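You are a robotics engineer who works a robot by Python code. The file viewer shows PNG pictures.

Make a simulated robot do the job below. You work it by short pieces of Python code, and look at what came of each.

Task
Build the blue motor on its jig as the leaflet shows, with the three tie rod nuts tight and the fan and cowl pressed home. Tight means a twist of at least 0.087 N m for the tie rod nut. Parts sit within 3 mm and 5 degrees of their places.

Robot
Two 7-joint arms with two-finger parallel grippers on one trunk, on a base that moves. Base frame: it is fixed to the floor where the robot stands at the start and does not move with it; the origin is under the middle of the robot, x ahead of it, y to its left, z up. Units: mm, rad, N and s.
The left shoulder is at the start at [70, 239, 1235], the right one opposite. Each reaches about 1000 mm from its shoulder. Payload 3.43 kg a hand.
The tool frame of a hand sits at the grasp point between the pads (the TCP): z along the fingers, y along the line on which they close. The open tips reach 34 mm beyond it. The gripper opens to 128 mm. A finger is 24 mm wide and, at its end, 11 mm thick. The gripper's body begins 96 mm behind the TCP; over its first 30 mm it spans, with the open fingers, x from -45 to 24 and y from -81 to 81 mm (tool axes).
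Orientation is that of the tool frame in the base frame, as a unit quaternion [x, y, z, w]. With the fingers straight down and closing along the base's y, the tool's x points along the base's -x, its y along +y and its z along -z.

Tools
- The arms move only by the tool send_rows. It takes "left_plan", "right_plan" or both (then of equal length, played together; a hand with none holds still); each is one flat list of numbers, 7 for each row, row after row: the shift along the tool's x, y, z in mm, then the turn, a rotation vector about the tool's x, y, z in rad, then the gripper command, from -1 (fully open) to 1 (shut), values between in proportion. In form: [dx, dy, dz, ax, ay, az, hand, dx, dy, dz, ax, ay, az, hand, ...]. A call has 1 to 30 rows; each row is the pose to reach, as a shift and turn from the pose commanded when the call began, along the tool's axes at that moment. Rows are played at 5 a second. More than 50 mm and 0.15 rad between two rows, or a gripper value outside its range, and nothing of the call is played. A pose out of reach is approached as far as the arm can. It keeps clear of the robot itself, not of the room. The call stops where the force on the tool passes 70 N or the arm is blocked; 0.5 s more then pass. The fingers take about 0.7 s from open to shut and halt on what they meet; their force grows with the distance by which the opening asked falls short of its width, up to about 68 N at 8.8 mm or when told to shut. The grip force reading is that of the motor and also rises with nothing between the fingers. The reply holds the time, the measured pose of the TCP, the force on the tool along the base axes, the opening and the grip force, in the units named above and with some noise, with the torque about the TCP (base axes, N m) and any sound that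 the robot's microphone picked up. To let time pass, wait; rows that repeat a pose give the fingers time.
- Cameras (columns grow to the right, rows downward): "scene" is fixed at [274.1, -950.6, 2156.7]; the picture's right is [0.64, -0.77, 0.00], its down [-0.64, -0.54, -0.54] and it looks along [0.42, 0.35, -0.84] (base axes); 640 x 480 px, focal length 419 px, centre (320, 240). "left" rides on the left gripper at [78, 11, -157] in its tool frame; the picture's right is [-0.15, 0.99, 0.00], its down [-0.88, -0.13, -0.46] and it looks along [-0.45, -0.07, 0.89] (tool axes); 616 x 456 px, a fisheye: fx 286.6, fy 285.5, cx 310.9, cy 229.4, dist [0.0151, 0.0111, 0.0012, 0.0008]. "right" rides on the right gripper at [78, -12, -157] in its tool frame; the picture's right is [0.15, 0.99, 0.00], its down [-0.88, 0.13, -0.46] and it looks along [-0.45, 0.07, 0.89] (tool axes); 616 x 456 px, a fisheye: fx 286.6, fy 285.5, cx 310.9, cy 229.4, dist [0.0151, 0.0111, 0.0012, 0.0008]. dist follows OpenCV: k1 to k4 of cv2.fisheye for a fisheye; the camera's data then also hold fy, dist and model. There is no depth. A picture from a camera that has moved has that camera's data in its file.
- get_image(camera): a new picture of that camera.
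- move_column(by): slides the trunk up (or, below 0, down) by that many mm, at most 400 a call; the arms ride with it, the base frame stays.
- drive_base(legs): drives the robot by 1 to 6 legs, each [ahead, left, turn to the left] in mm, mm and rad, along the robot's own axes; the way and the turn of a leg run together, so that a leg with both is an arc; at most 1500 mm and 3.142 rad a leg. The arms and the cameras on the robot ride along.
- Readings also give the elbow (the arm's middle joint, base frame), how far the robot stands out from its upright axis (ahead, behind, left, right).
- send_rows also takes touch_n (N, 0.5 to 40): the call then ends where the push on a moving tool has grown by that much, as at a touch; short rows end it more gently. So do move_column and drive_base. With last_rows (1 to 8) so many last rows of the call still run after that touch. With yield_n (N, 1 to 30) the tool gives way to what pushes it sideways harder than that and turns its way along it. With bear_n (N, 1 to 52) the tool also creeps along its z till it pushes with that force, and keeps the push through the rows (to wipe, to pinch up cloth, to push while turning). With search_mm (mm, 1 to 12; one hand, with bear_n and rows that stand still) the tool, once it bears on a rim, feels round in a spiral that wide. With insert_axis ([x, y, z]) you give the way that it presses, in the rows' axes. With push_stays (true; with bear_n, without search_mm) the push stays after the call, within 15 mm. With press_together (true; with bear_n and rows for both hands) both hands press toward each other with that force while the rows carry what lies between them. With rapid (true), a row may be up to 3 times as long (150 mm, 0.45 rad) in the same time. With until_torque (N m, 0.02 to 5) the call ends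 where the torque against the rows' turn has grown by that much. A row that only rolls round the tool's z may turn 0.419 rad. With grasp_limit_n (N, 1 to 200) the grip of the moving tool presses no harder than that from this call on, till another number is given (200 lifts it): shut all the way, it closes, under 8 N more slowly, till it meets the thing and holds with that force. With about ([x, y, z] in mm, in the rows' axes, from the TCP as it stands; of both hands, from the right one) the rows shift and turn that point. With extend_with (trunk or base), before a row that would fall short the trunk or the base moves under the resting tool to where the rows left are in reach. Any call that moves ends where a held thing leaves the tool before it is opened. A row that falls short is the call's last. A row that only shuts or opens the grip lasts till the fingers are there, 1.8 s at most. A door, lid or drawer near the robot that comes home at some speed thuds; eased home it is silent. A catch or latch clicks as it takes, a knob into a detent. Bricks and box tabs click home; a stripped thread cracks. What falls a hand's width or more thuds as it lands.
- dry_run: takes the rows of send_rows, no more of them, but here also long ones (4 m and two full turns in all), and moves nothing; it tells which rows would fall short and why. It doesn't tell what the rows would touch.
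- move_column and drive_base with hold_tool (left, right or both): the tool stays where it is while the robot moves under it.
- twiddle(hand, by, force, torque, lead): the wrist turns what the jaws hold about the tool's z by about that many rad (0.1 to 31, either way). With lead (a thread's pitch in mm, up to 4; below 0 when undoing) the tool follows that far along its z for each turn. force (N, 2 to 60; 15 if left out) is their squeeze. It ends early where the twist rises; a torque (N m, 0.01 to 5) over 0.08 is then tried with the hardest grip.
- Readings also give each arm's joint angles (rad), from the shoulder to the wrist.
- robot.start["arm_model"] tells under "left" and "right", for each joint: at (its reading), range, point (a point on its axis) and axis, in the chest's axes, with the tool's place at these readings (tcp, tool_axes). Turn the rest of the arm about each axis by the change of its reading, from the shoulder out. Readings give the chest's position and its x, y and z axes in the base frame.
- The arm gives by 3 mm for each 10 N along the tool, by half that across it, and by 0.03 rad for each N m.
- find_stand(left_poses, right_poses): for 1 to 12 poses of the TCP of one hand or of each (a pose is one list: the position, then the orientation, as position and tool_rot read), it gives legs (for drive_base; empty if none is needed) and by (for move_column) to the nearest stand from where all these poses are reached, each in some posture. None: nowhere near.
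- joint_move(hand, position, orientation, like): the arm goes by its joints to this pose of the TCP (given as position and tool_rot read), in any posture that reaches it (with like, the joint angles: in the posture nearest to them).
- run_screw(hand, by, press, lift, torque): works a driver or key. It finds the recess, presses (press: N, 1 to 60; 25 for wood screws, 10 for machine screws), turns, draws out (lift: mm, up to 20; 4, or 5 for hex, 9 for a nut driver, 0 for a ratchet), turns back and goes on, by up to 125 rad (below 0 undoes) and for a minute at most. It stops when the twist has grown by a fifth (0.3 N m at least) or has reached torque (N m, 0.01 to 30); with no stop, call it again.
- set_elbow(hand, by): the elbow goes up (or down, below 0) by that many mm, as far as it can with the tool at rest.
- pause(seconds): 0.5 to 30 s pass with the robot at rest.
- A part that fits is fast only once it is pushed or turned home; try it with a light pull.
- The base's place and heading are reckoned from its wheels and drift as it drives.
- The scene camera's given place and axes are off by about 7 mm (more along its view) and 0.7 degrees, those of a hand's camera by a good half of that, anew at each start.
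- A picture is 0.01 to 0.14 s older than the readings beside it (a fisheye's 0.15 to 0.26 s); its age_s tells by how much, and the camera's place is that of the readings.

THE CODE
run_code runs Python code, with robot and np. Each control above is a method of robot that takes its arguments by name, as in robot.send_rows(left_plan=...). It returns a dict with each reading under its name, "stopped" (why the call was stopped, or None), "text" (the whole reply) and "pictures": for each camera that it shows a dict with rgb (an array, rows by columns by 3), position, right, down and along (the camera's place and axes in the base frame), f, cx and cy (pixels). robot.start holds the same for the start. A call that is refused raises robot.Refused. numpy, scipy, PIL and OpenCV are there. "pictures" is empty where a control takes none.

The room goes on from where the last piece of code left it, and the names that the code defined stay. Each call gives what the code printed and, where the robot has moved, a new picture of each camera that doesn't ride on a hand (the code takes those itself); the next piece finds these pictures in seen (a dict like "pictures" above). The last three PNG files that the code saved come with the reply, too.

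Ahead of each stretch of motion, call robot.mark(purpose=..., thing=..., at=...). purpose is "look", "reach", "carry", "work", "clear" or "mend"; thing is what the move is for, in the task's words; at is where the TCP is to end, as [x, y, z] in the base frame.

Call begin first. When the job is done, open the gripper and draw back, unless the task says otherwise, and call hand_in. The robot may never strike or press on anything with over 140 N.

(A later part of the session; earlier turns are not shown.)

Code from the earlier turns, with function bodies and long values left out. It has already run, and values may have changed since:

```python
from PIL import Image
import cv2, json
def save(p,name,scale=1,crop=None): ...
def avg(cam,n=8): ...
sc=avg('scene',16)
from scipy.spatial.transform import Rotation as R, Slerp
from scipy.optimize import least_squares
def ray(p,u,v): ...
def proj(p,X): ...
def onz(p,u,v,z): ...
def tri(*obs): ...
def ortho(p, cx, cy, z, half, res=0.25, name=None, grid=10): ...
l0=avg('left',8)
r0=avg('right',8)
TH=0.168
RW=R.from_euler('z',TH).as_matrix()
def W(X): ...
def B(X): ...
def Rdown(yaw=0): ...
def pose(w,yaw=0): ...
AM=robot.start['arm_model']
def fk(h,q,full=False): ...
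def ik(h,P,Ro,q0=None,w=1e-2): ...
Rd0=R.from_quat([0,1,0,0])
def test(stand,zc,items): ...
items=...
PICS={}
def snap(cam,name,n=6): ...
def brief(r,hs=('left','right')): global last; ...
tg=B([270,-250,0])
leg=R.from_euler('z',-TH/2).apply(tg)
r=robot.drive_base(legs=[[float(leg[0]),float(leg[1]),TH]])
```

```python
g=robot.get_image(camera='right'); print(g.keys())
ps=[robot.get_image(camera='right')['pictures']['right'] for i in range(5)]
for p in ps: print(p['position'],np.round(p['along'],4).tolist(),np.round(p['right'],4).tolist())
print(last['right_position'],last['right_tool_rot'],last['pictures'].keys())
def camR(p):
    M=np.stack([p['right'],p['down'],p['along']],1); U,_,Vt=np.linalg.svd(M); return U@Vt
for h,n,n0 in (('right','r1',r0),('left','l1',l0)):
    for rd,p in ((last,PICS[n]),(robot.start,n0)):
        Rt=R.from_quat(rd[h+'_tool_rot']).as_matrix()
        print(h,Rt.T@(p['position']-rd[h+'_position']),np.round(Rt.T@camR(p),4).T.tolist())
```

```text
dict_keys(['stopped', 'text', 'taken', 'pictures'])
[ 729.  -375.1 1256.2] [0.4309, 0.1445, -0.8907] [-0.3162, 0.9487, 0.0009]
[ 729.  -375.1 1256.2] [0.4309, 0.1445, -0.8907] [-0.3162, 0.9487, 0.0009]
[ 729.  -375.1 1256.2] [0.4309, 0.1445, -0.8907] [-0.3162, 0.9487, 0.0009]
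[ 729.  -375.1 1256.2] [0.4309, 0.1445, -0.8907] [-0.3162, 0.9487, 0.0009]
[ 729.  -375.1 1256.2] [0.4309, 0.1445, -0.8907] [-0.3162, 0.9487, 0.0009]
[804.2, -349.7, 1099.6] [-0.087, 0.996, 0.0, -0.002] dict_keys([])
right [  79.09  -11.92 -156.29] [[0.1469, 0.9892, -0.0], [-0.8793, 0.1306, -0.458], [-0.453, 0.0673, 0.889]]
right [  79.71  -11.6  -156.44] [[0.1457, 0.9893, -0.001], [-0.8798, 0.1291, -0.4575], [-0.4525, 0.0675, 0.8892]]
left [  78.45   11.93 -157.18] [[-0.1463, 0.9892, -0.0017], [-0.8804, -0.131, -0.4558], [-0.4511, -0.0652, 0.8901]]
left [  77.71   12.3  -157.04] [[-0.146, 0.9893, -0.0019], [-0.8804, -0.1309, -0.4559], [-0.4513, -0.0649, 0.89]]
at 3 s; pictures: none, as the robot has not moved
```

```python
from scipy.interpolate import CubicSpline, PchipInterpolator
RWr=R.from_euler('z',TH)
def O(yaw=0,pitch=0,roll=0):  # degrees, bench frame; pitch>0: fingers lean ahead (along the yawed u)
    return R.from_euler('z',yaw,degrees=True)*R.from_euler('y',-pitch,degrees=True)*R.from_euler('x',roll,degrees=True)*Rd0
def meas(h,r=None):
    r=r or last; return W(r[h+'_position']),RWr.inv()*R.from_quat(r[h+'_tool_rot'])
CMD={h:meas(h) for h in ('left','right')}; GR={'left':-1.,'right':-1.}
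LOG=[]
def g_of(mm): return float(np.clip(1-2*mm/128,-1,1))
def path(h,pts,rot=None,op=None,step=40,astep=0.12,n=None,blend=40,rspan=(0,1),gspan=(0,1)):
    P0,R0=CMD[h]; pts=[np.array(P0,float)]+[np.array(p,float) for p in pts]
    rot=R0 if rot is None else rot
    # polyline with rounded corners
    dense=[pts[0]]
    for i in range(1,len(pts)-1):
        a,b,c=pts[i-1],pts[i],pts[i+1]; la=np.linalg.norm(b-a); lc=np.linalg.norm(c-b)
        bl=blend[i-1] if hasattr(blend,'__len__') else blend
        d1=min(bl,la*(1 if i==1 else .5)); d2=min(bl,lc*(1 if i==len(pts)-2 else .5))
        s=b+(a-b)/max(la,1e-9)*d1; e=b+(c-b)/max(lc,1e-9)*d2
        for t in np.linspace(0,1,12): dense.append((1-t)**2*s+2*t*(1-t)*b+t*t*e)
    dense.append(pts[-1]); dense=np.array(dense)
    L=np.r_[0,np.cumsum(np.linalg.norm(np.diff(dense,axis=0),axis=1)+1e-9)]
    rv=(R0.inv()*rot).as_rotvec(); ang=np.linalg.norm(rv)/(rspan[1]-rspan[0])
    need=max(L[-1]/step,ang/astep,1e-6)
    if n is None: n=int(np.ceil(need+ (2 if need>1.5 else 0)))
    w=np.ones(n)
    if n>=4: w[0]=w[-1]=1/3; w[1]=w[-2]=2/3
    s=np.cumsum(w)/w.sum()
    g0=GR[h]; g1=g0 if op is None else g_of(op)
    out=[]
    for x in s:
        P=np.array([np.interp(x*L[-1],L,dense[:,k]) for k in range(3)])
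        xr=np.clip((x-rspan[0])/(rspan[1]-rspan[0]),0,1); xg=np.clip((x-gspan[0])/(gspan[1]-gspan[0]),0,1)
        out.append((P,R0*R.from_rotvec(rv*xr),g1 if xg>0 else g0))
    return out
def rows(h,seq):
    P0,R0=CMD[h]; o=[]
    for P,Ro,g in seq: o+=list(R0.inv().apply(P-P0))+list((R0.inv()*Ro).as_rotvec())+[g]
    return [float(x) for x in o]
def play(seqs,quiet=False,**kw):
    global last
    n=max(len(s) for s in seqs.values())
    seqs={h:s+[s[-1]]*(n-len(s)) for h,s in seqs.items()}
    for i in range(0,n,30):
        r=robot.send_rows(**{h+'_plan':rows(h,s[i:i+30]) for h,s in seqs.items()},**kw)
        last=r; LOG.append(r)
        for h,s in seqs.items():
            e=s[i:i+30][-1]; GR[h]=e[2]
            CMD[h]=(e[0],e[1])
            if r['stopped'] or 'bear_n' in kw or 'yield_n' in kw: CMD[h]=(meas(h)[0],meas(h)[1] if ('yield_n' in kw or (e[1].inv()*meas(h)[1]).magnitude()>0.015) else e[1])
        if r['stopped']: break
    if not quiet:
        brief(r,tuple(seqs))
        known=('time_s','left_','right_','trunk','robot x','stands','chest')
        ex=[l for l in r['text'].split('\n') if not l.startswith(known) or 'mean' in l]
        if ex: print('   >>',ex)
    return r
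def dry(h,seq):
    k=max(1,int(np.ceil(len(seq)/30))); s=seq[::-1][::k][::-1]
    print(robot.dry_run(**{h+'_plan':rows(h,s)})['text'])
def mark(p,t,w): robot.mark(purpose=p,thing=t,at=[float(x) for x in B(w)])
seq=path('right',[[760,-700,1150],[880,-1150,1060]],O(-20,40),blend=150)
print(len(seq)); dry('right',seq)
```

```text
20
every row is in reach
at 3 s; pictures: scene
```

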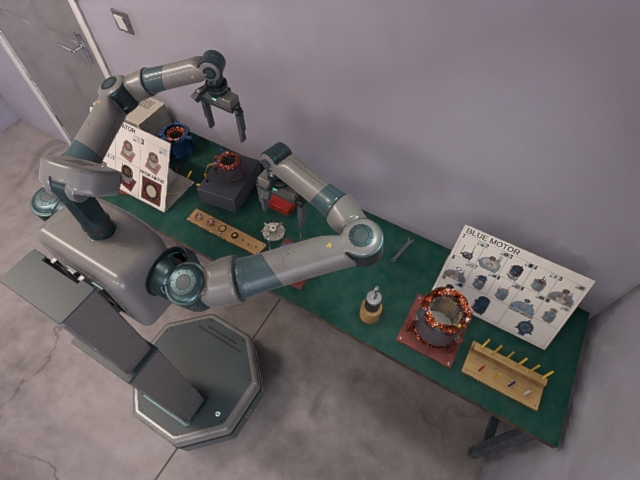

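```python
r1=PICS['r1']; l1=PICS['l1']
X,e=tri((r1,35,122.5),(sc,240+822/6-.5,190+582/6-.5)); print('rotor top',W(X),e)
X,e=tri((r1,290.5,219),(sc,240+357/6-.5,190+197/6-.5),(l1,73,147)); print('rod top',W(X),e)
X,e=tri((l0,8,315),(r0,21,315),(sc,240+1118/6-.5,190+722/6-.5)); print('blue lead',W(X),e)
X,e=tri((l1,531,171),(r1,582,305),(sc,60+810/7,80+368/7)); print('housing top',W(X),e)
X,e=tri((l1,185.5,81.5),(r1,384,155.5)); print('board screw',W(X),e)
```

```text
rotor top [ 701.17 -836.3   986.74] [5.27 5.27]
rod top [ 809.18 -490.07  950.44] [8.81 5.66 4.71]
blue lead [  729.07 -1006.31   952.09] [16.45 19.07  6.12]
housing top [966.04 252.27 899.7 ] [10.11 19.19 13.72]
board screw [ 746.56 -348.07  756.63] [7.09 7.09]
at 3 s; pictures: none, as the robot has not moved
```

```python
mark('look','the leaflet',[880,-1150,1065])
r=play({'right':path('right',[[770,-750,1120],[880,-1150,1065]],O(-20,40),blend=200,step=45)})
p=snap('right','r2',16)
save(p,'a.png',2)
def plane(p,TL,TR,BL,name,res=.3,m=15):
    TL,TR,BL=map(B,(TL,TR,BL)); ex=TR-TL; ey=BL-TL; w=np.linalg.norm(ex); h=np.linalg.norm(ey)
    xs=np.arange(-m,w+m,res); ys=np.arange(-m,h+m,res)
    uv=proj(p,TL+xs[None,:,None]*ex/w+ys[:,None,None]*ey/h).astype(np.float32)
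    Image.fromarray(cv2.remap(np.clip(p['rgb'],0,255).astype(np.uint8),uv[...,0],uv[...,1],cv2.INTER_LANCZOS4)).save(name)
plane(p,[1055,-991,1012],[1054,-1411,1012],[905,-991,755],'b.png')
```

```text
t 7.9 stopped: None
right W [  879.79 -1146.45  1066.5 ] rpy [  0.02 -39.93 -19.77] F [-0.59  0.1   0.  ] T [ 0.01  0.01 -0.01] open 127.7 grip 0.0 q [ 1.64  1.38 -1.62  0.85  1.71 -0.91 -0.22]
   >> ["right joints allow a turn about the tool's z of: [3.142, -2.793]"]
at 8 s; pictures: scene, a.png, b.png
```

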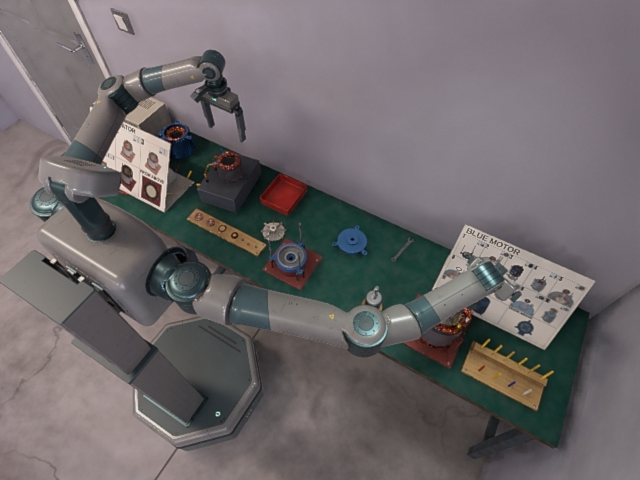

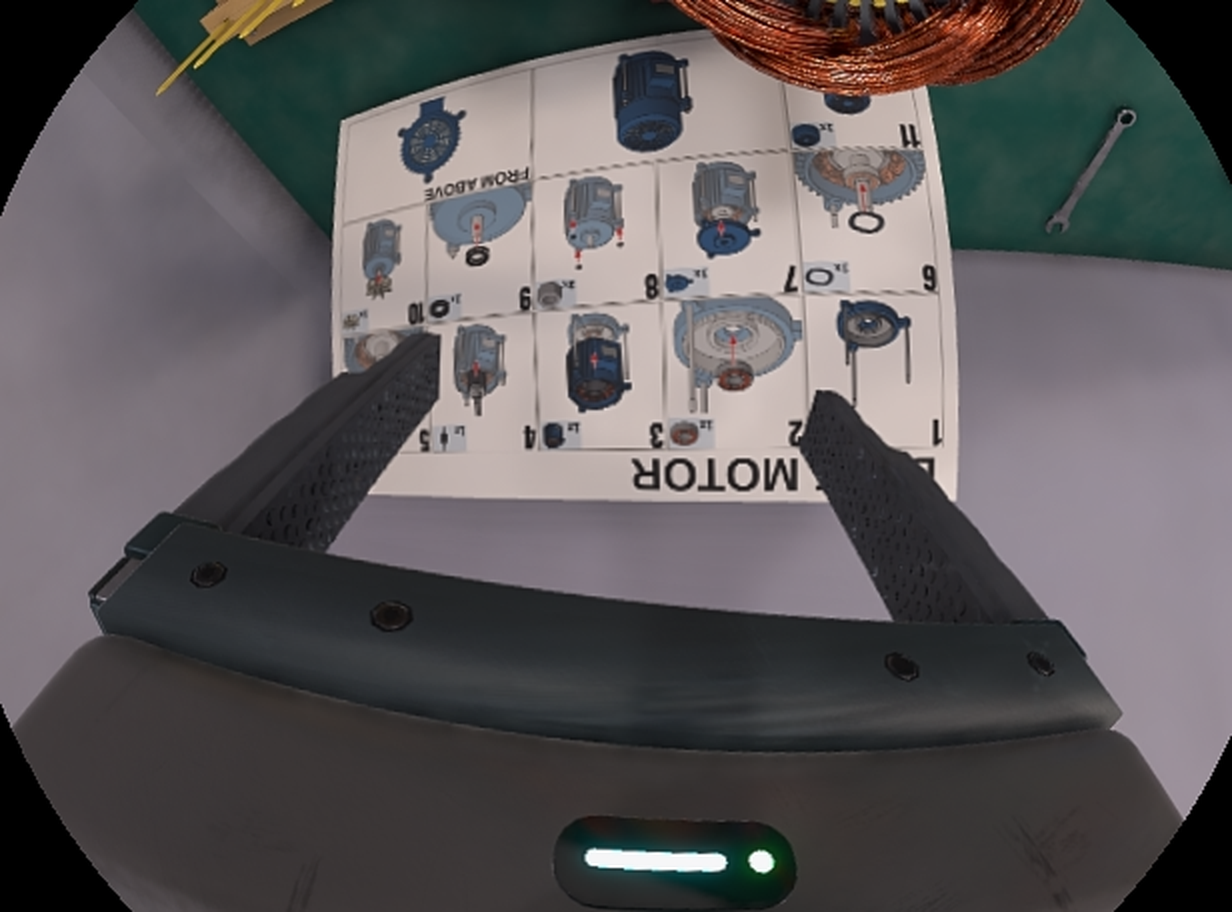

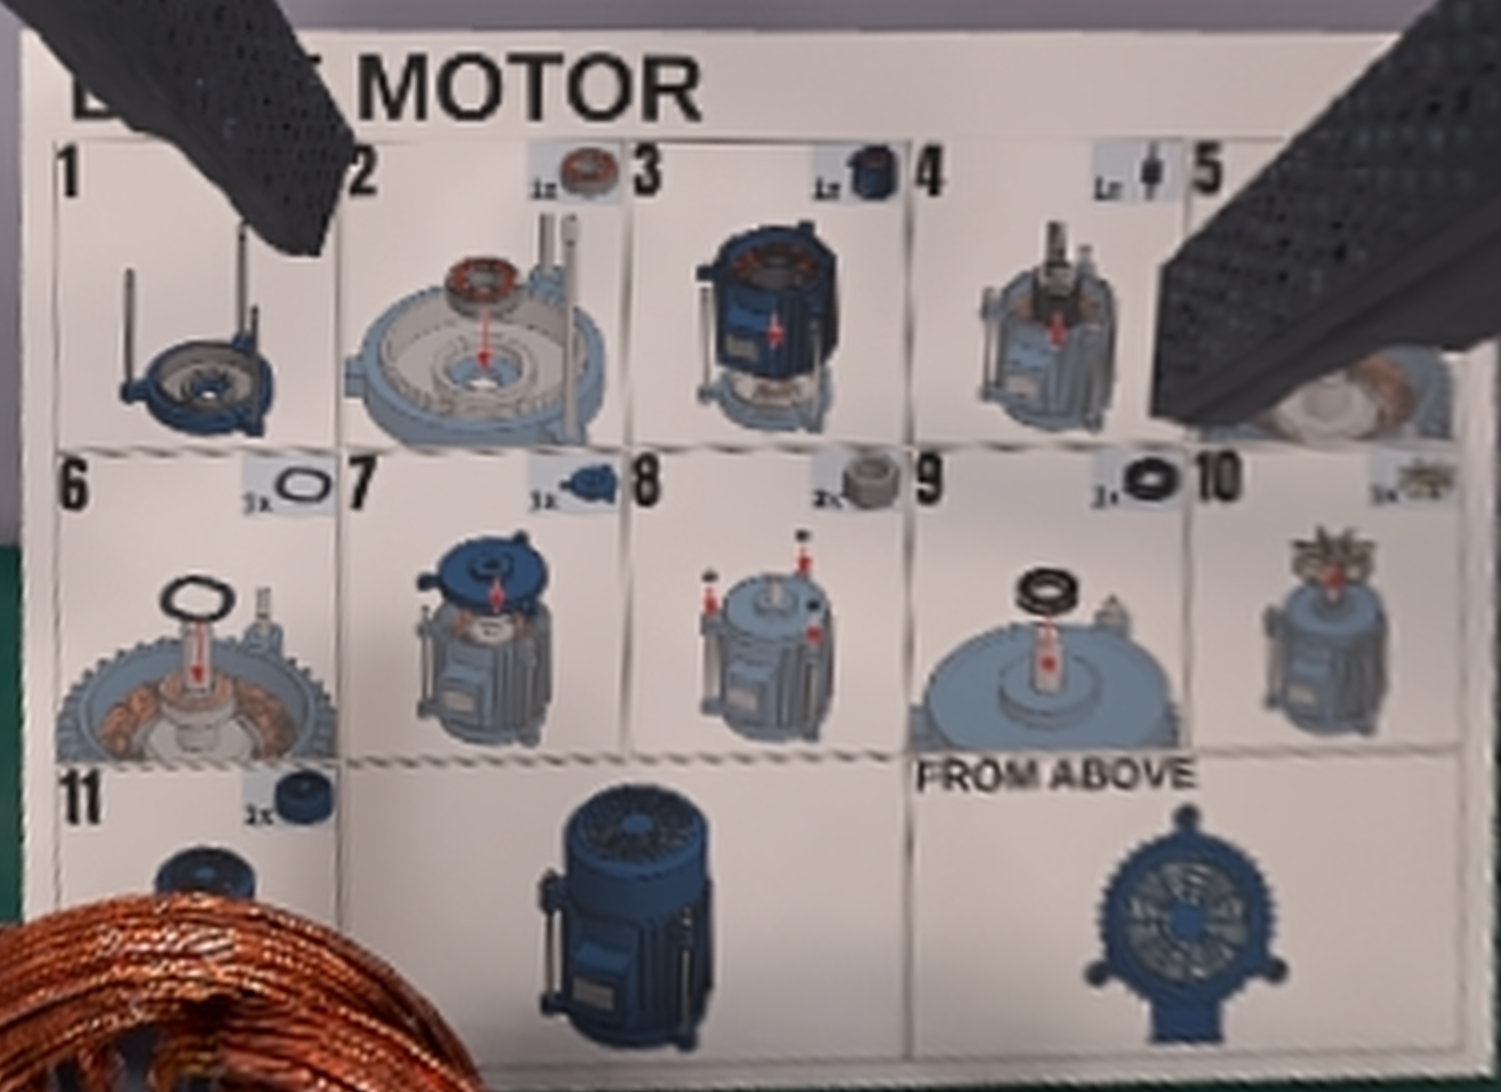

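```python
PICS['r2']['read']=last
b1=W(onz(l1,343.5,34.5,768)); b2=W(onz(l1,310,39.5,768)); print(b1,b2,W(onz(r1,522.5,177,768)),W(onz(r1,502,172,768)))
mark('reach','the first bearing',[b1[0],b1[1],900])
sl=path('left',[[780,-80,1060],[b1[0],b1[1],900]],O(0),op=70,blend=100)
sr=path('right',[[705,-836,1090]],O(0))
r=play({'left':sl,'right':sr})
def snap(cam,name,n=8):
    p=avg(cam,n); PICS[name]=p; p['cam']=cam; p['read']=last; return p
save(snap('right','r3'),'a.png',2); save(snap('left','l2'),'b.png',2)
```

```text
[723.16 -41.67 768.  ] [ 725.66 -102.36  768.  ] [710.97 -31.29 768.  ] [713.97 -91.47 768.  ]
t 11.6 stopped: None
left W [721.3  -41.59 901.  ] rpy [0.12 0.1  0.02] F [-0.05  0.31 -0.5 ] T [ 0.01 -0.01  0.  ] open 69.7 grip 0.0 q [ 1.33  0.82 -1.58  2.25 -1.81  1.53 -1.71]
right W [ 702.85 -832.75 1092.1 ] rpy [-0.24 -0.09  0.02] F [-0.49 -0.52  0.2 ] T [0.   0.   0.03] open 127.7 grip 0.1 q [ 1.77  1.55 -1.51  1.88  1.65 -1.81  0.35]
   >> ["left joints allow a turn about the tool's z of: [1.222, -4.887]", "right joints allow a turn about the tool's z of: [2.618, -3.316]"]
at 12 s; pictures: scene, a.png, b.png
```

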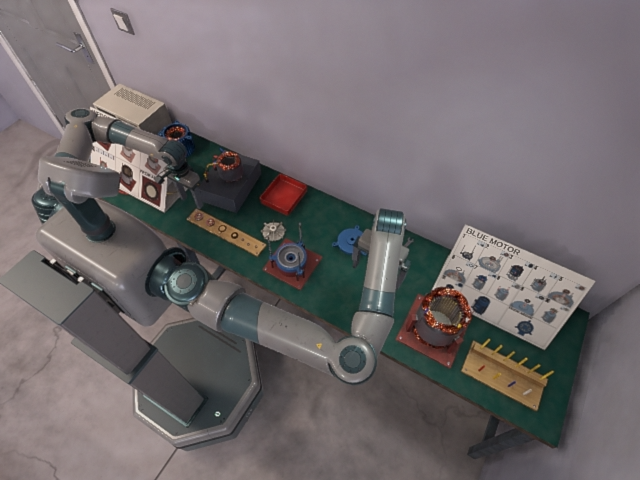

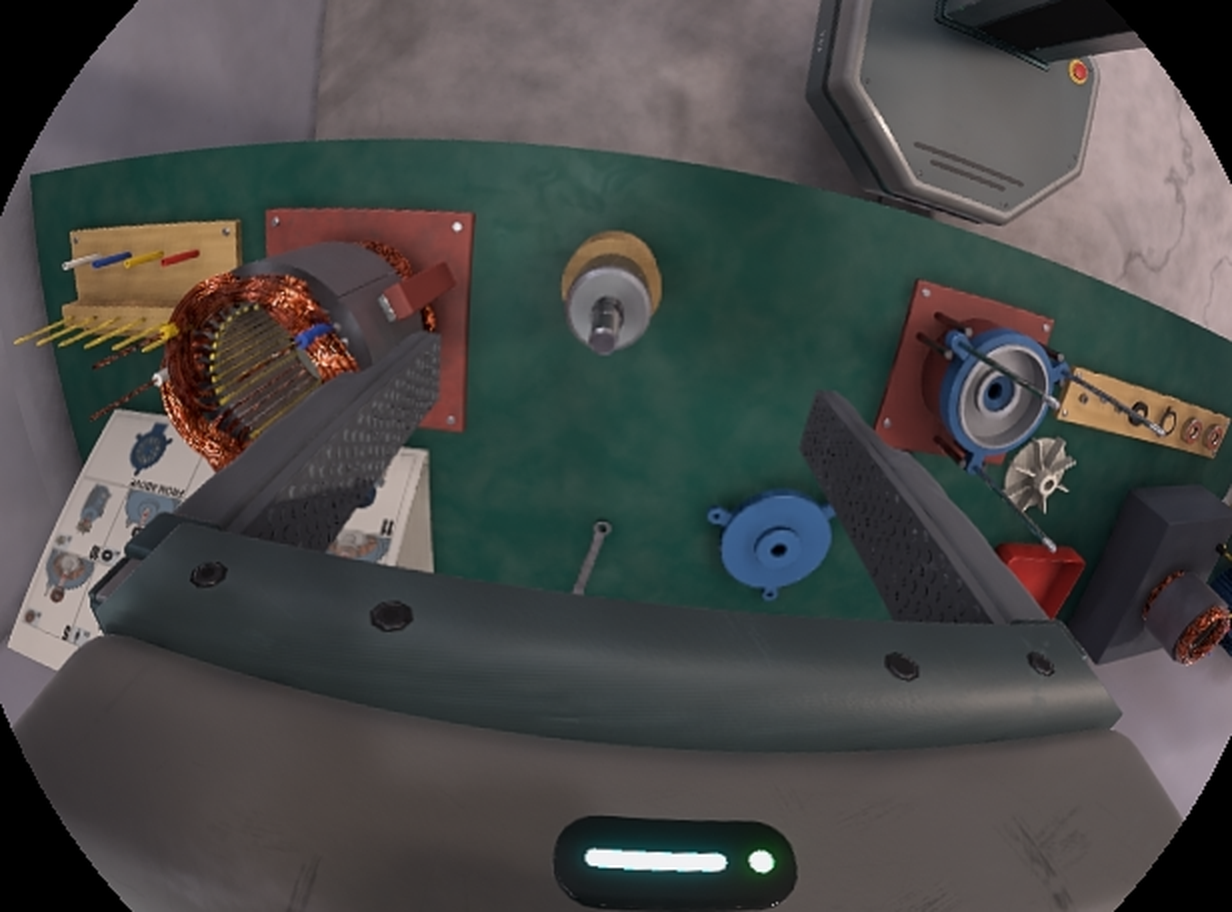

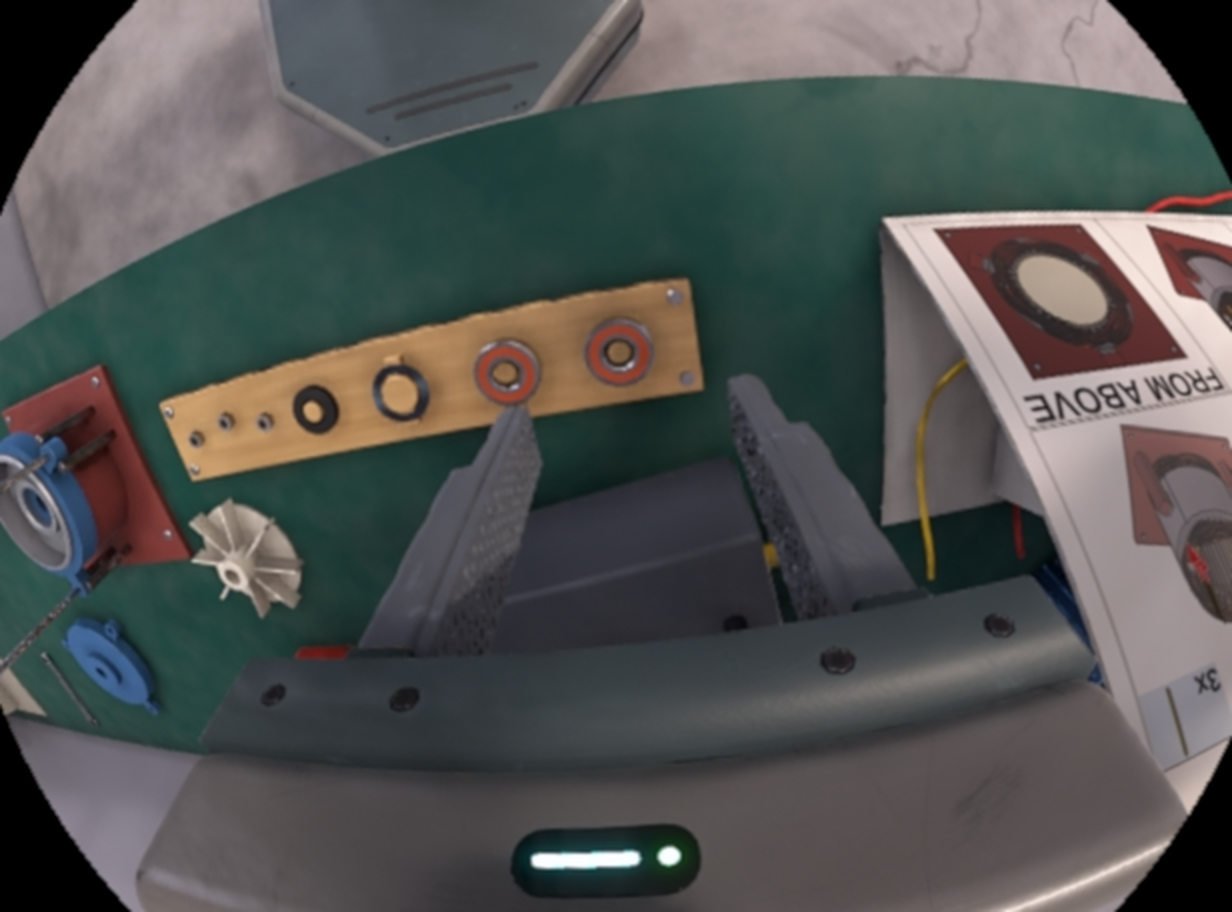

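```python
from PIL import ImageDraw
def tile(p,u,v,half=16,s=10,marks=(),gain=1.0,label=''):
    u0=int(round(u))-half; v0=int(round(v))-half
    a=np.clip(255*(np.clip(p['rgb'],0,255)/255)**(1/gain),0,255).astype(np.uint8)
    im=Image.fromarray(a).crop((u0,v0,u0+2*half,v0+2*half)).resize((2*half*s,2*half*s),Image.BICUBIC)
    d=ImageDraw.Draw(im); st=5 if s>=8 else (10 if s>=4 else 20)
    for k in range(u0,u0+2*half):
        if k%st==0: x=(k-u0+.5)*s; d.line([x,0,x,6],fill='yellow'); d.text((x-8,7),str(k),fill='yellow')
    for k in range(v0,v0+2*half):
        if k%st==0: y=(k-v0+.5)*s; d.line([0,y,6,y],fill='yellow'); d.text((8,y-5),str(k),fill='yellow')
    for m in marks:
        m=np.atleast_2d(m)
        for q in m:
            x=(q[0]-u0+.5)*s; y=(q[1]-v0+.5)*s
            if len(m)>6: d.ellipse([x-.8,y-.8,x+.8,y+.8],fill='lime')
            else: d.line([x-4,y,x+4,y],fill='lime'); d.line([x,y-4,x,y+4],fill='lime')
    d.text((30,2*half*s-12),label+' o=(%d,%d)'%(u0,v0),fill='cyan')
    return im
def sheet(ts,name,cols=4):
    w=max(t.width for t in ts); h=max(t.height for t in ts); rws=(len(ts)+cols-1)//cols
    S=Image.new('RGB',(w*min(cols,len(ts)),h*rws))
    for i,t in enumerate(ts): S.paste(t,(w*(i%cols),h*(i//cols)))
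    S.save(name)
l0['cam']='left'; r0['cam']='right'; l0['read']=r0['read']=robot.start
l2=PICS['l2']; r2=PICS['r2']; r3=PICS['r3']
for n,p in (('l2',l2),('r2',r2),('r3',r3)):
    h=p['cam']; rd=p['read']; Rt=R.from_quat(rd[h+'_tool_rot']).as_matrix()
    print(n,Rt.T@(p['position']-rd[h+'_position']),np.round(Rt.T@camR(p),4).T.tolist())
print(robot.get_image(camera='left')['pictures']['left']['position'],l2['position'])
sheet([tile(l0,226,222,25,8,gain=1.3),tile(l1,226,222,25,8,gain=1.3),tile(l0,410,198,25,8,gain=1.3),tile(l1,410,198,25,8,gain=1.3),tile(l2,262,216,25,8,gain=1.3),tile(l2,370,202,25,8,gain=1.3),tile(r2,214,183,25,8,gain=1.6),tile(r2,410,208,25,8,gain=1.6),tile(r0,214,183,25,8),tile(r0,410,208,25,8),tile(r3,214,183,25,8,gain=1.4),tile(r3,410,208,25,8,gain=1.4)],'a.png')
```

```text
l2 [  76.91   10.82 -156.44] [[-0.1464, 0.9892, 0.0009], [-0.8808, -0.13, -0.4553], [-0.4503, -0.0674, 0.8903]]
r2 [  79.8   -11.79 -156.5 ] [[0.1463, 0.9892, -0.0003], [-0.8792, 0.1299, -0.4583], [-0.4534, 0.0673, 0.8888]]
r3 [  78.54  -11.3  -155.58] [[0.147, 0.9891, -0.0026], [-0.8801, 0.1296, -0.4568], [-0.4515, 0.0695, 0.8896]]
[ 640.8   77.1 1057.6] [ 640.8   77.1 1057.6]
at 12 s; pictures: a.png
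```

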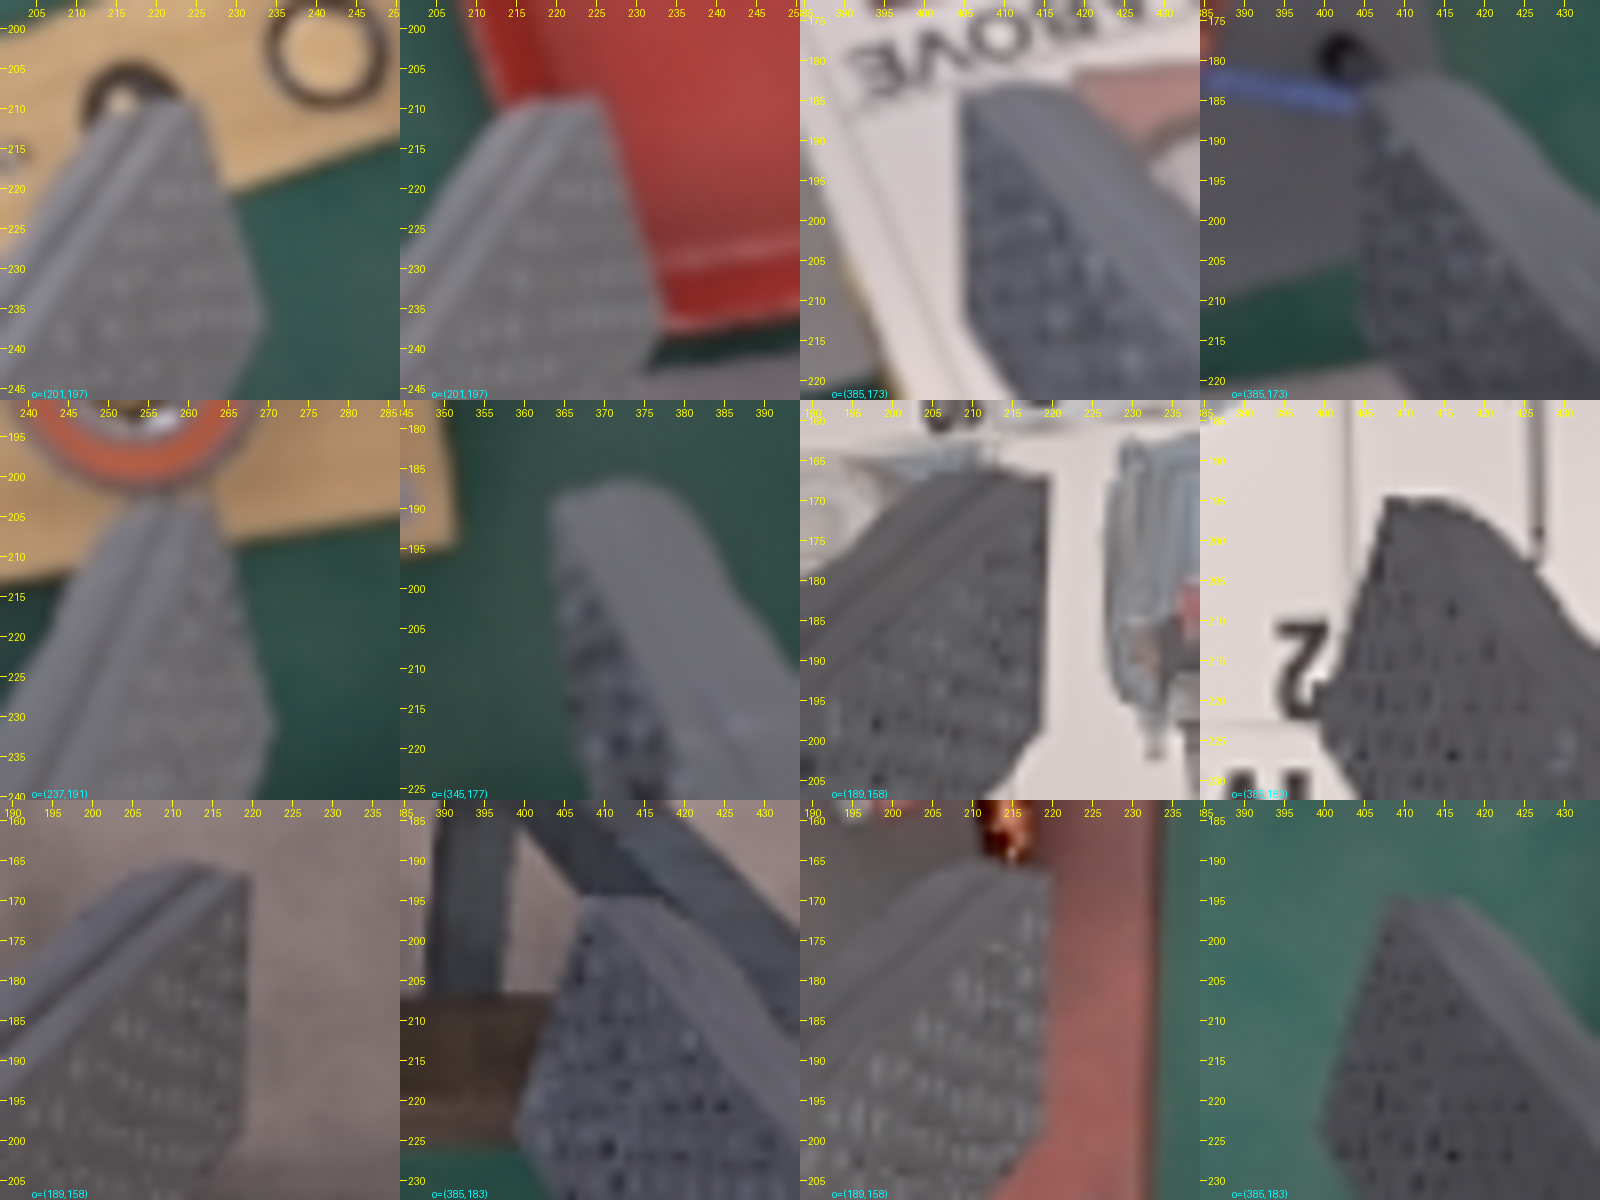

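```python
from scipy.ndimage import map_coordinates
PICS['l0']=l0; PICS['r0']=r0; sc['cam']='scene'; PICS['sc']=sc
for n,p in PICS.items(): p['stand']=0 if n in('l0','r0','sc') else 1
STAND=1
def snap(cam,name,n=8):
    p=avg(cam,n); PICS[name]=p; p['cam']=cam; p['read']=last; p['stand']=STAND; p['cmd']=CMD.get(cam); p['name']=name; return p
for n,p in PICS.items(): p['name']=n
def mount_nom():
    M={}
    for h in('left','right'):
        ts=[];rs=[]
        for p in PICS.values():
            if p['cam']==h:
                rd=p['read']; Rt=R.from_quat(rd[h+'_tool_rot']).as_matrix(); ts.append(Rt.T@(p['position']-rd[h+'_position'])); rs.append(Rt.T@camR(p))
        M[h]=(np.mean(ts,0),R.from_matrix(rs).mean().as_matrix())
    return M
MN=mount_nom(); print(MN)
MN['left']=(np.array([78,11.4,-157.]),MN['left'][1]); MN['right']=(np.array([78.3,-11.7,-156.7]),MN['right'][1])
PAR={}; PRI={}   # name -> vector ; name -> (mean, sigma)
def addpar(n,v,sig): PAR[n]=np.array(v,float); PRI[n]=(np.array(v,float),np.array(sig,float)*np.ones(len(v)))
for h in('left','right'): addpar('m_'+h,[0]*6,[4,4,4,.01,.01,.01])
addpar('m_scene',[0]*6,[8,8,15,.015,.015,.015]); addpar('odo0',[0,0,0],[6,6,.015])
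def campose(p,par=None):
    par=par or PAR
    if '_R' not in p: p['_R']=RW.T@camR(p); p['_P']=W(p['position'])
    Rc=p['_R']; P=p['_P']; m=par['m_'+p['cam']]
    k='n_'+p['name']
    if k in par: m=m+par[k]
    P=P+Rc@m[:3]; Rc=Rc@R.from_rotvec(m[3:]).as_matrix()
    k='odo%d'%p['stand']
    if k in par:
        o=par[k]; c,s=np.cos(o[2]),np.sin(o[2]); Rz=np.array([[c,-s,0],[s,c,0],[0,0,1]]); c0=np.array([270,-250,0.])
        P=Rz@(P-c0)+c0+[o[0],o[1],0]; Rc=Rz@Rc
    k='arm_'+p['cam']
    if k in par: P=P+par[k]
    return P,Rc
def C(p,par=None):
    if isinstance(p,str): p=PICS[p]
    P,Rc=campose(p,par); q=dict(p); q['position']=P; q['right'],q['down'],q['along']=Rc.T; return q
def CT(h,par=None,rgb=None):  # camera in the tool frame
    par=par or PAR; m=par['m_'+h]; t,Rm=MN[h]; q=dict(PICS['l0' if h=='left' else 'r0'])
    q['position']=t+Rm@m[:3]; q['right'],q['down'],q['along']=(Rm@R.from_rotvec(m[3:]).as_matrix()).T
    if rgb is not None: q['rgb']=rgb
    return q
def toolpose(p,par=None):
    if isinstance(p,str): p=PICS[p]
    P,Rc=campose(p,par); q=CT(p['cam'],par); Rt=Rc@np.stack([q['right'],q['down'],q['along']]); return P-Rt@q['position'],R.from_matrix(Rt)
def rpy(Ro): return (Ro*Rd0.inv()).as_euler('xyz',degrees=True)
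addpar('zt',[750],[30]); addpar('fing',[12,34,0],[1,.3,.3])
FOBS=[('left',127.9,-1,1,225.3,208.0),('left',127.9,-1,-1,233.9,236.8),('left',127.9,1,1,404.3,183.8),('left',127.9,1,-1,405.0,213.1),
('left',69.7,-1,1,263.1,202.3),('left',69.7,-1,-1,271.2,231.5),('left',69.7,1,1,363.1,188.1),('left',69.7,1,-1,366,218.7),
('right',127.7,-1,1,219.9,167.1),('right',127.7,-1,-1,219.1,198.8),('right',127.7,1,1,407.6,194.6),('right',127.7,1,-1,398.9,223.8)]
for h,o,sy,sx,u,v in FOBS: print(h,proj(CT(h),[sx*12,sy*o/2,34])-[u,v])
POBS=[] # (pic, point name, u, v, sigma)
def pt(name,obs,sig=.7,scale=2):
    ob=[(n,(u+.5)/scale-.5,(v+.5)/scale-.5) if n!='sc' else (n,u,v) for n,u,v in obs]
    if name not in PAR: addpar(name,tri(*[(C(n),u,v) for n,u,v in ob])[0],[200]*3)
    for n,u,v in ob: POBS.append((n,name,u,v,sig))
pt('s1',[('l0',339,437),('r0',584,551),('l1',362,122),('r1',779,263),('l2',169,412)])
pt('s2',[('l0',356,471),('r0',587,583),('l1',371,163),('r1',768,311),('l2',195,470),('r3',1065,411)])
pt('s3',[('l0',617,335),('l1',718,44),('r1',1067,339),('l2',674,296)])
pt('s4',[('l0',631,376),('l1',727,90),('r1',1055,379),('l2',687,378),('r3',1211,452)])
pt('j1',[('l0',281,426),('r0',515,519),('l1',298,108),('r1',708,202),('l2',96,381),('r3',1046,327),('sc',265,268.5)])
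pt('j2',[('l0',205,463),('r0',385,517),('r1',524,179),('r3',926,292),('sc',298.3,285.8)])
pt('j3',[('l0',334,517),('l1',325,229),('r1',682,351),('l2',168,535)])
pt('j4',[('r1',510,330),('r3',886,423),('sc',316.5,259.7)])
pt('shhole',[('l1',202,406),('r1',420,471),('l2',101,673),('r3',779,550),('sc',352,238.8)])
pt('spring',[('l1',132,430),('r2',1125,117),('r3',603,526),('l2',46,657),('sc',393.3,259)])
pt('rotortop',[('r1',69,245),('r3',603,343),('sc',376.5,286.7)],1.5)
EOBS={} # (pic,obj) -> (idx, uv, normal, sigma)
OBJ={}
def solve(free=None,verbose=True,loss='soft_l1'):
    for n in {o[0] for o in POBS}|{k[0] for k in EOBS}:
        if 'n_'+n not in PAR and PICS[n]['cam']!='scene': addpar('n_'+n,[0]*6,NS)
    keys=[k for k in PAR if free is None or k in free]; ix={}; i=0
    for k in keys: ix[k]=slice(i,i+len(PAR[k])); i+=len(PAR[k])
    sg=np.concatenate([np.minimum(PRI[k][1],5) for k in keys]); x0=np.concatenate([PAR[k] for k in keys])
    def camdeps(n): p=PICS[n]; return ['m_'+p['cam'],'n_'+n,'odo%d'%p['stand'],'arm_'+p['cam']]
    blocks=[]
    def fb(par):
        f=par['fing']; return np.concatenate([(proj(CT(h,par),[sx*f[0],sy*(o/2+f[2]),f[1]])-[u,v])/.4 for h,o,sy,sx,u,v in FOBS])
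    blocks.append(('fing',fb,['fing','m_left','m_right']))
    for n,name,u,v,s in POBS: blocks.append((n+name,lambda par,n=n,name=name,u=u,v=v,s=s:(proj(C(n,par),par[name][:3])-[u,v])/s,camdeps(n)+[name]))
    for (n,o),(idx,uv,nr,s) in EOBS.items():
        def eb(par,n=n,o=o,idx=idx,uv=uv,nr=nr,s=s):
            c=C(n,par); return np.sum((proj(c,OBJ[o]['f'](par,c['position'])[0][idx])-uv)*nr,1)/s
        blocks.append(((n,o),eb,camdeps(n)+OBJ[o]['deps']))
    for nm,f,d in EXTRA: blocks.append((nm,f,d))
    blocks=[b for b in blocks if any(d in ix for d in b[2])]
    for it in range(6):
        H=np.zeros((i,i)); gq=np.zeros(i)
        for nm,f,deps in blocks:
            r0_=f(PAR); cols=[];J=[]
            for d in set(deps):
                if d in ix:
                    for j in range(len(PAR[d])):
                        e=sg[ix[d]][j]*1e-3; PAR[d][j]+=e; J.append((f(PAR)-r0_)/e); PAR[d][j]-=e; cols.append(ix[d].start+j)
            J=np.array(J).T
            if isinstance(nm,tuple): w=1/(1+(r0_*EOBS[nm][3]/(3 if it<2 else .7))**2)
            else: w=1/(1+(r0_/(20 if it<2 else 3))**2)
            H[np.ix_(cols,cols)]+=J.T@(J*w[:,None]); gq[cols]+=J.T@(w*r0_)
        for k in keys:
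            m,s=PRI[k]; a=np.arange(i)[ix[k]]; H[a,a]+=1/s**2; gq[a]+=(PAR[k]-m)/s**2
        dx=-np.linalg.solve(H,gq)
        for k in keys: PAR[k]+=dx[ix[k]]
    sd=np.sqrt(np.diag(np.linalg.inv(H))); SD.update({k:sd[ix[k]] for k in keys})
    if verbose:
        print('rms',{(nm if isinstance(nm,str) else '/'.join(nm)):round(float(np.sqrt(np.mean(f(PAR)**2))*(EOBS[nm][3] if isinstance(nm,tuple) else 1)),2) for nm,f,d in blocks})
def show(*ks):
    for k in ks:
        sc_=np.array([1,1,1,1e3,1e3,1e3]) if k[:2] in('m_','n_') else (np.array([1,1,1e3]) if k[:3]=='odo' else 1)
        print(k,PAR[k]*sc_,'+-',SD.get(k,0)*sc_)
NS=[.4,.4,.4,.001,.001,.001]; SD={}; EXTRA=[]
solve(); show(*PAR)
```

```text
Traceback (most recent call last):
  File "code14", line 18, in <module>
    MN=mount_nom(); print(MN)
  File "code14", line 15, in mount_nom
    rd=p['read']; Rt=R.from_quat(rd[h+'_tool_rot']).as_matrix(); ts.append(Rt.T@(p['position']-rd[h+'_position'])); rs.append(Rt.T@camR(p))
       ~^^^^^^^^
KeyError: 'read'
at 12 s; pictures: none, as the robot has not moved
```

```python
PICS['r1']['read']=PICS['l1']['read']={'left_position':[915.8,25.9,1154.1],'left_tool_rot':[-0.087,0.996,0,-0.002],'right_position':[804.2,-349.7,1099.6],'right_tool_rot':[-0.087,0.996,0,-0.002]}
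MN=mount_nom(); print(MN)
MN['left']=(np.array([78,11.4,-157.]),MN['left'][1]); MN['right']=(np.array([78.4,-11.7,-156.6]),MN['right'][1])
PAR={}; PRI={}   # name -> vector ; name -> (mean, sigma)
def addpar(n,v,sig): PAR[n]=np.array(v,float); PRI[n]=(np.array(v,float),np.array(sig,float)*np.ones(len(v)))
for h in('left','right'): addpar('m_'+h,[0]*6,[4,4,4,.01,.01,.01])
addpar('m_scene',[0]*6,[8,8,15,.015,.015,.015]); addpar('odo0',[0,0,0],[6,6,.015])
def campose(p,par=None):
    par=par or PAR
    if '_R' not in p: p['_R']=RW.T@camR(p); p['_P']=W(p['position'])
    Rc=p['_R']; P=p['_P']; m=par['m_'+p['cam']]
    k='n_'+p['name']
    if k in par: m=m+par[k]
    P=P+Rc@m[:3]; Rc=Rc@R.from_rotvec(m[3:]).as_matrix()
    k='odo%d'%p['stand']
    if k in par:
        o=par[k]; c,s=np.cos(o[2]),np.sin(o[2]); Rz=np.array([[c,-s,0],[s,c,0],[0,0,1]]); c0=np.array([270,-250,0.])
        P=Rz@(P-c0)+c0+[o[0],o[1],0]; Rc=Rz@Rc
    k='arm_'+p['cam']
    if k in par: P=P+par[k]
    return P,Rc
def C(p,par=None):
    if isinstance(p,str): p=PICS[p]
    P,Rc=campose(p,par); q=dict(p); q['position']=P; q['right'],q['down'],q['along']=Rc.T; return q
def CT(h,par=None,rgb=None):  # camera in the tool frame
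    par=par or PAR; m=par['m_'+h]; t,Rm=MN[h]; q=dict(PICS['l0' if h=='left' else 'r0'])
    q['position']=t+Rm@m[:3]; q['right'],q['down'],q['along']=(Rm@R.from_rotvec(m[3:]).as_matrix()).T
    if rgb is not None: q['rgb']=rgb
    return q
def toolpose(p,par=None):
    if isinstance(p,str): p=PICS[p]
    P,Rc=campose(p,par); q=CT(p['cam'],par); Rt=Rc@np.stack([q['right'],q['down'],q['along']]); return P-Rt@q['position'],R.from_matrix(Rt)
def rpy(Ro): return (Ro*Rd0.inv()).as_euler('xyz',degrees=True)
addpar('zt',[750],[30]); addpar('fing',[12,34,0],[1,.3,.3])
FOBS=[('left',127.9,-1,1,225.3,208.0),('left',127.9,-1,-1,233.9,236.8),('left',127.9,1,1,404.3,183.8),('left',127.9,1,-1,405.0,213.1),
('left',69.7,-1,1,263.1,202.3),('left',69.7,-1,-1,271.2,231.5),('left',69.7,1,1,363.1,188.1),('left',69.7,1,-1,366,218.7),
('right',127.7,-1,1,219.9,167.1),('right',127.7,-1,-1,219.1,198.8),('right',127.7,1,1,407.6,194.6),('right',127.7,1,-1,398.9,223.8)]
for h,o,sy,sx,u,v in FOBS: print(h,proj(CT(h),[sx*12,sy*o/2,34])-[u,v])
POBS=[] # (pic, point name, u, v, sigma)
def pt(name,obs,sig=.7,scale=2):
    ob=[(n,(u+.5)/scale-.5,(v+.5)/scale-.5) if n!='sc' else (n,u,v) for n,u,v in obs]
    if name not in PAR: addpar(name,tri(*[(C(n),u,v) for n,u,v in ob])[0],[200]*3)
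    for n,u,v in ob: POBS.append((n,name,u,v,sig))
pt('s1',[('l0',339,437),('r0',584,551),('l1',362,122),('r1',779,263),('l2',169,412)])
pt('s2',[('l0',356,471),('r0',587,583),('l1',371,163),('r1',768,311),('l2',195,470),('r3',1065,411)])
pt('s3',[('l0',617,335),('l1',718,44),('r1',1067,339),('l2',674,296)])
pt('s4',[('l0',631,376),('l1',727,90),('r1',1055,379),('l2',687,378),('r3',1211,452)])
pt('j1',[('l0',281,426),('r0',515,519),('l1',298,108),('r1',708,202),('l2',96,381),('r3',1046,327),('sc',265,268.5)])
pt('j2',[('l0',205,463),('r0',385,517),('r1',524,179),('r3',926,292),('sc',298.3,285.8)])
pt('j3',[('l0',334,517),('l1',325,229),('r1',682,351),('l2',168,535)])
pt('j4',[('r1',510,330),('r3',886,423),('sc',316.5,259.7)])
pt('shhole',[('l1',202,406),('r1',420,471),('l2',101,673),('r3',779,550),('sc',352,238.8)])
pt('spring',[('l1',132,430),('r2',1125,117),('r3',603,526),('l2',46,657),('sc',393.3,259)])
pt('rotortop',[('r1',69,245),('r3',603,343),('sc',376.5,286.7)],1.5)
EOBS={} # (pic,obj) -> (idx, uv, normal, sigma)
OBJ={}
def solve(free=None,verbose=True):
    for n in {o[0] for o in POBS}|{k[0] for k in EOBS}:
        if 'n_'+n not in PAR and PICS[n]['cam']!='scene': addpar('n_'+n,[0]*6,NS)
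    keys=[k for k in PAR if free is None or k in free]; ix={}; i=0
    for k in keys: ix[k]=slice(i,i+len(PAR[k])); i+=len(PAR[k])
    sg=np.concatenate([np.minimum(PRI[k][1],5) for k in keys])
    def camdeps(n): p=PICS[n]; return ['m_'+p['cam'],'n_'+n,'odo%d'%p['stand'],'arm_'+p['cam']]
    blocks=[]
    def fb(par):
        f=par['fing']; return np.concatenate([(proj(CT(h,par),[sx*f[0],sy*(o/2+f[2]),f[1]])-[u,v])/.4 for h,o,sy,sx,u,v in FOBS])
    blocks.append(('fing',fb,['fing','m_left','m_right']))
    for n,name,u,v,s in POBS: blocks.append((n+name,lambda par,n=n,name=name,u=u,v=v,s=s:(proj(C(n,par),par[name][:3])-[u,v])/s,camdeps(n)+[name]))
    for (n,o),(idx,uv,nr,s) in EOBS.items():
        def eb(par,n=n,o=o,idx=idx,uv=uv,nr=nr,s=s):
            c=C(n,par); return np.sum((proj(c,OBJ[o]['f'](par,c['position'])[0][idx])-uv)*nr,1)/s
        blocks.append(((n,o),eb,camdeps(n)+OBJ[o]['deps']))
    for nm,f,d in EXTRA: blocks.append((nm,f,d))
    blocks=[b for b in blocks if any(d in ix for d in b[2])]
    for it in range(6):
        H=np.zeros((i,i)); gq=np.zeros(i)
        for nm,f,deps in blocks:
            r0_=f(PAR); cols=[];J=[]
            for d in set(deps):
                if d in ix:
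                    for j in range(len(PAR[d])):
                        e=sg[ix[d]][j]*1e-3; PAR[d][j]+=e; J.append((f(PAR)-r0_)/e); PAR[d][j]-=e; cols.append(ix[d].start+j)
            J=np.array(J).T
            if isinstance(nm,tuple): w=1/(1+(r0_*EOBS[nm][3]/(3 if it<2 else .7))**2)
            else: w=1/(1+(r0_/(20 if it<2 else 3))**2)
            H[np.ix_(cols,cols)]+=J.T@(J*w[:,None]); gq[cols]+=J.T@(w*r0_)
        for k in keys:
            m,s=PRI[k]; a=np.arange(i)[ix[k]]; H[a,a]+=1/s**2; gq[a]+=(PAR[k]-m)/s**2
        dx=-np.linalg.solve(H,gq)
        for k in keys: PAR[k]+=dx[ix[k]]
    sd=np.sqrt(np.diag(np.linalg.inv(H))); SD.update({k:sd[ix[k]] for k in keys})
    if verbose:
        print('rms',{(nm if isinstance(nm,str) else '/'.join(nm)):round(float(np.sqrt(np.mean(f(PAR)**2))*(EOBS[nm][3] if isinstance(nm,tuple) else 1)),2) for nm,f,d in blocks})
def show(*ks):
    for k in ks:
        sc_=np.array([1,1,1,1e3,1e3,1e3]) if k[:2] in('m_','n_') else (np.array([1,1,1e3]) if k[:3]=='odo' else 1)
        print(k,PAR[k]*sc_,'+-',SD.get(k,0)*sc_)
NS=[.4,.4,.4,.001,.001,.001]; SD={}; EXTRA=[]
solve(); show(*PAR)
```

```text
{'left': (array([  77.69,   11.68, -156.89]), array([[-0.15, -0.88, -0.45],
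       [ 0.99, -0.13, -0.07],
       [-0.  , -0.46,  0.89]])), 'right': (array([  79.29,  -11.65, -156.21]), array([[ 0.15, -0.88, -0.45],
       [ 0.99,  0.13,  0.07],
       [-0.  , -0.46,  0.89]]))}
left [-2.5  -4.34]
left [-2.82 -4.75]
left [-7.15 -4.43]
left [-6.99 -3.27]
left [-2.75 -4.66]
left [-3.93 -4.42]
left [-5.74 -4.01]
left [-6.   -3.97]
right [ 4.55 12.46]
right [ 4.51 11.23]
right [-8.87  9.13]
right [-8.48  8.31]
rms {'fing': 0.74, 'l0s1': 0.82, 'r0s1': 0.47, 'l1s1': 0.42, 'r1s1': 0.35, 'l2s1': 0.62, 'l0s2': 0.45, 'r0s2': 0.28, 'l1s2': 0.3, 'r1s2': 0.67, 'l2s2': 0.5, 'r3s2': 1.31, 'l0s3': 0.39, 'l1s3': 0.23, 'r1s3': 0.26, 'l2s3': 0.29, 'l0s4': 0.92, 'l1s4': 0.24, 'r1s4': 0.38, 'l2s4': 0.29, 'r3s4': 0.5, 'l0j1': 0.2, 'r0j1': 0.37, 'l1j1': 0.49, 'r1j1': 0.48, 'l2j1': 0.2, 'r3j1': 0.79, 'scj1': 0.07, 'l0j2': 0.49, 'r0j2': 1.71, 'r1j2': 1.38, 'r3j2': 0.48, 'scj2': 0.39, 'l0j3': 0.3, 'l1j3': 0.1, 'r1j3': 0.15, 'l2j3': 0.3, 'r1j4': 0.32, 'r3j4': 0.3, 'scj4': 0.12, 'l1shhole': 0.49, 'r1shhole': 0.6, 'l2shhole': 0.5, 'r3shhole': 0.29, 'scshhole': 0.43, 'l1spring': 0.21, 'r2spring': 0.76, 'r3spring': 0.51, 'l2spring': 0.67, 'scspring': 0.05, 'r1rotortop': 0.45, 'r3rotortop': 0.19, 'scrotortop': 0.49}
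m_left [ -0.29  -2.87   4.22   2.35 -15.     0.71] +- [0.55 0.71 0.93 3.4  2.52 1.45]
m_right [-0.36  4.51 14.84 -8.06 -5.43 -5.68] +- [0.72 0.65 0.8  3.07 3.23 1.45]
m_scene [ 0.72  2.77 -3.56 -4.28  5.43 -3.02] +- [7.32 7.34 8.78 4.76 4.78 6.79]
odo0 [-1.54  0.3  11.22] +- [1.25 1.73 3.13]
zt [750.] +- [30.]
fing [11.64 33.85  0.28] +- [0.1  0.3  0.22]
s1 [ 706.59 -352.93  767.69] +- [1.14 1.13 1.78]
s2 [ 749.93 -351.75  768.52] +- [1.16 1.16 1.69]
s3 [699.74 -17.66 765.1 ] +- [1.1  0.81 3.04]
s4 [744.28 -16.35 766.21] +- [1.27 0.83 2.84]
j1 [ 668.9  -421.08  766.45] +- [1.11 1.15 1.7 ]
j2 [ 672.15 -569.6   766.07] +- [1.23 1.34 1.94]
j3 [ 799.72 -418.74  766.32] +- [1.31 1.36 1.93]
j4 [ 801.99 -568.72  768.73] +- [1.58 1.48 2.91]
shhole [ 946.39 -642.54  786.81] +- [1.62 1.48 1.88]
spring [ 959.82 -818.75  763.7 ] +- [1.78 1.51 1.9 ]
rotortop [ 712.07 -842.76  970.73] +- [1.52 1.46 3.13]
n_l1 [-0.05  0.   -0.04 -0.02 -0.4   0.01] +- [0.38 0.39 0.39 0.93 0.91 0.9 ]
n_l2 [-0.16  0.1   0.08 -0.12 -0.03 -0.29] +- [0.38 0.38 0.39 0.96 0.93 0.9 ]
n_r2 [ 0.02 -0.09 -0.11  0.33  0.28 -0.18] +- [0.4  0.39 0.4  0.98 0.98 0.98]
n_r0 [-0.08  0.01 -0.04 -0.04 -0.38 -0.13] +- [0.39 0.39 0.4  0.94 0.95 0.99]
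n_l0 [ 0.08  0.01 -0.05 -0.02  0.19  0.07] +- [0.39 0.39 0.4  0.95 0.93 0.97]
n_r3 [-0.3   0.11  0.16 -0.5  -1.25  0.14] +- [0.39 0.38 0.4  0.9  0.89 0.93]
n_r1 [ 0.47 -0.06 -0.07  0.28  1.47  0.17] +- [0.38 0.37 0.39 0.88 0.88 0.94]
at 12 s; pictures: none, as the robot has not moved
```

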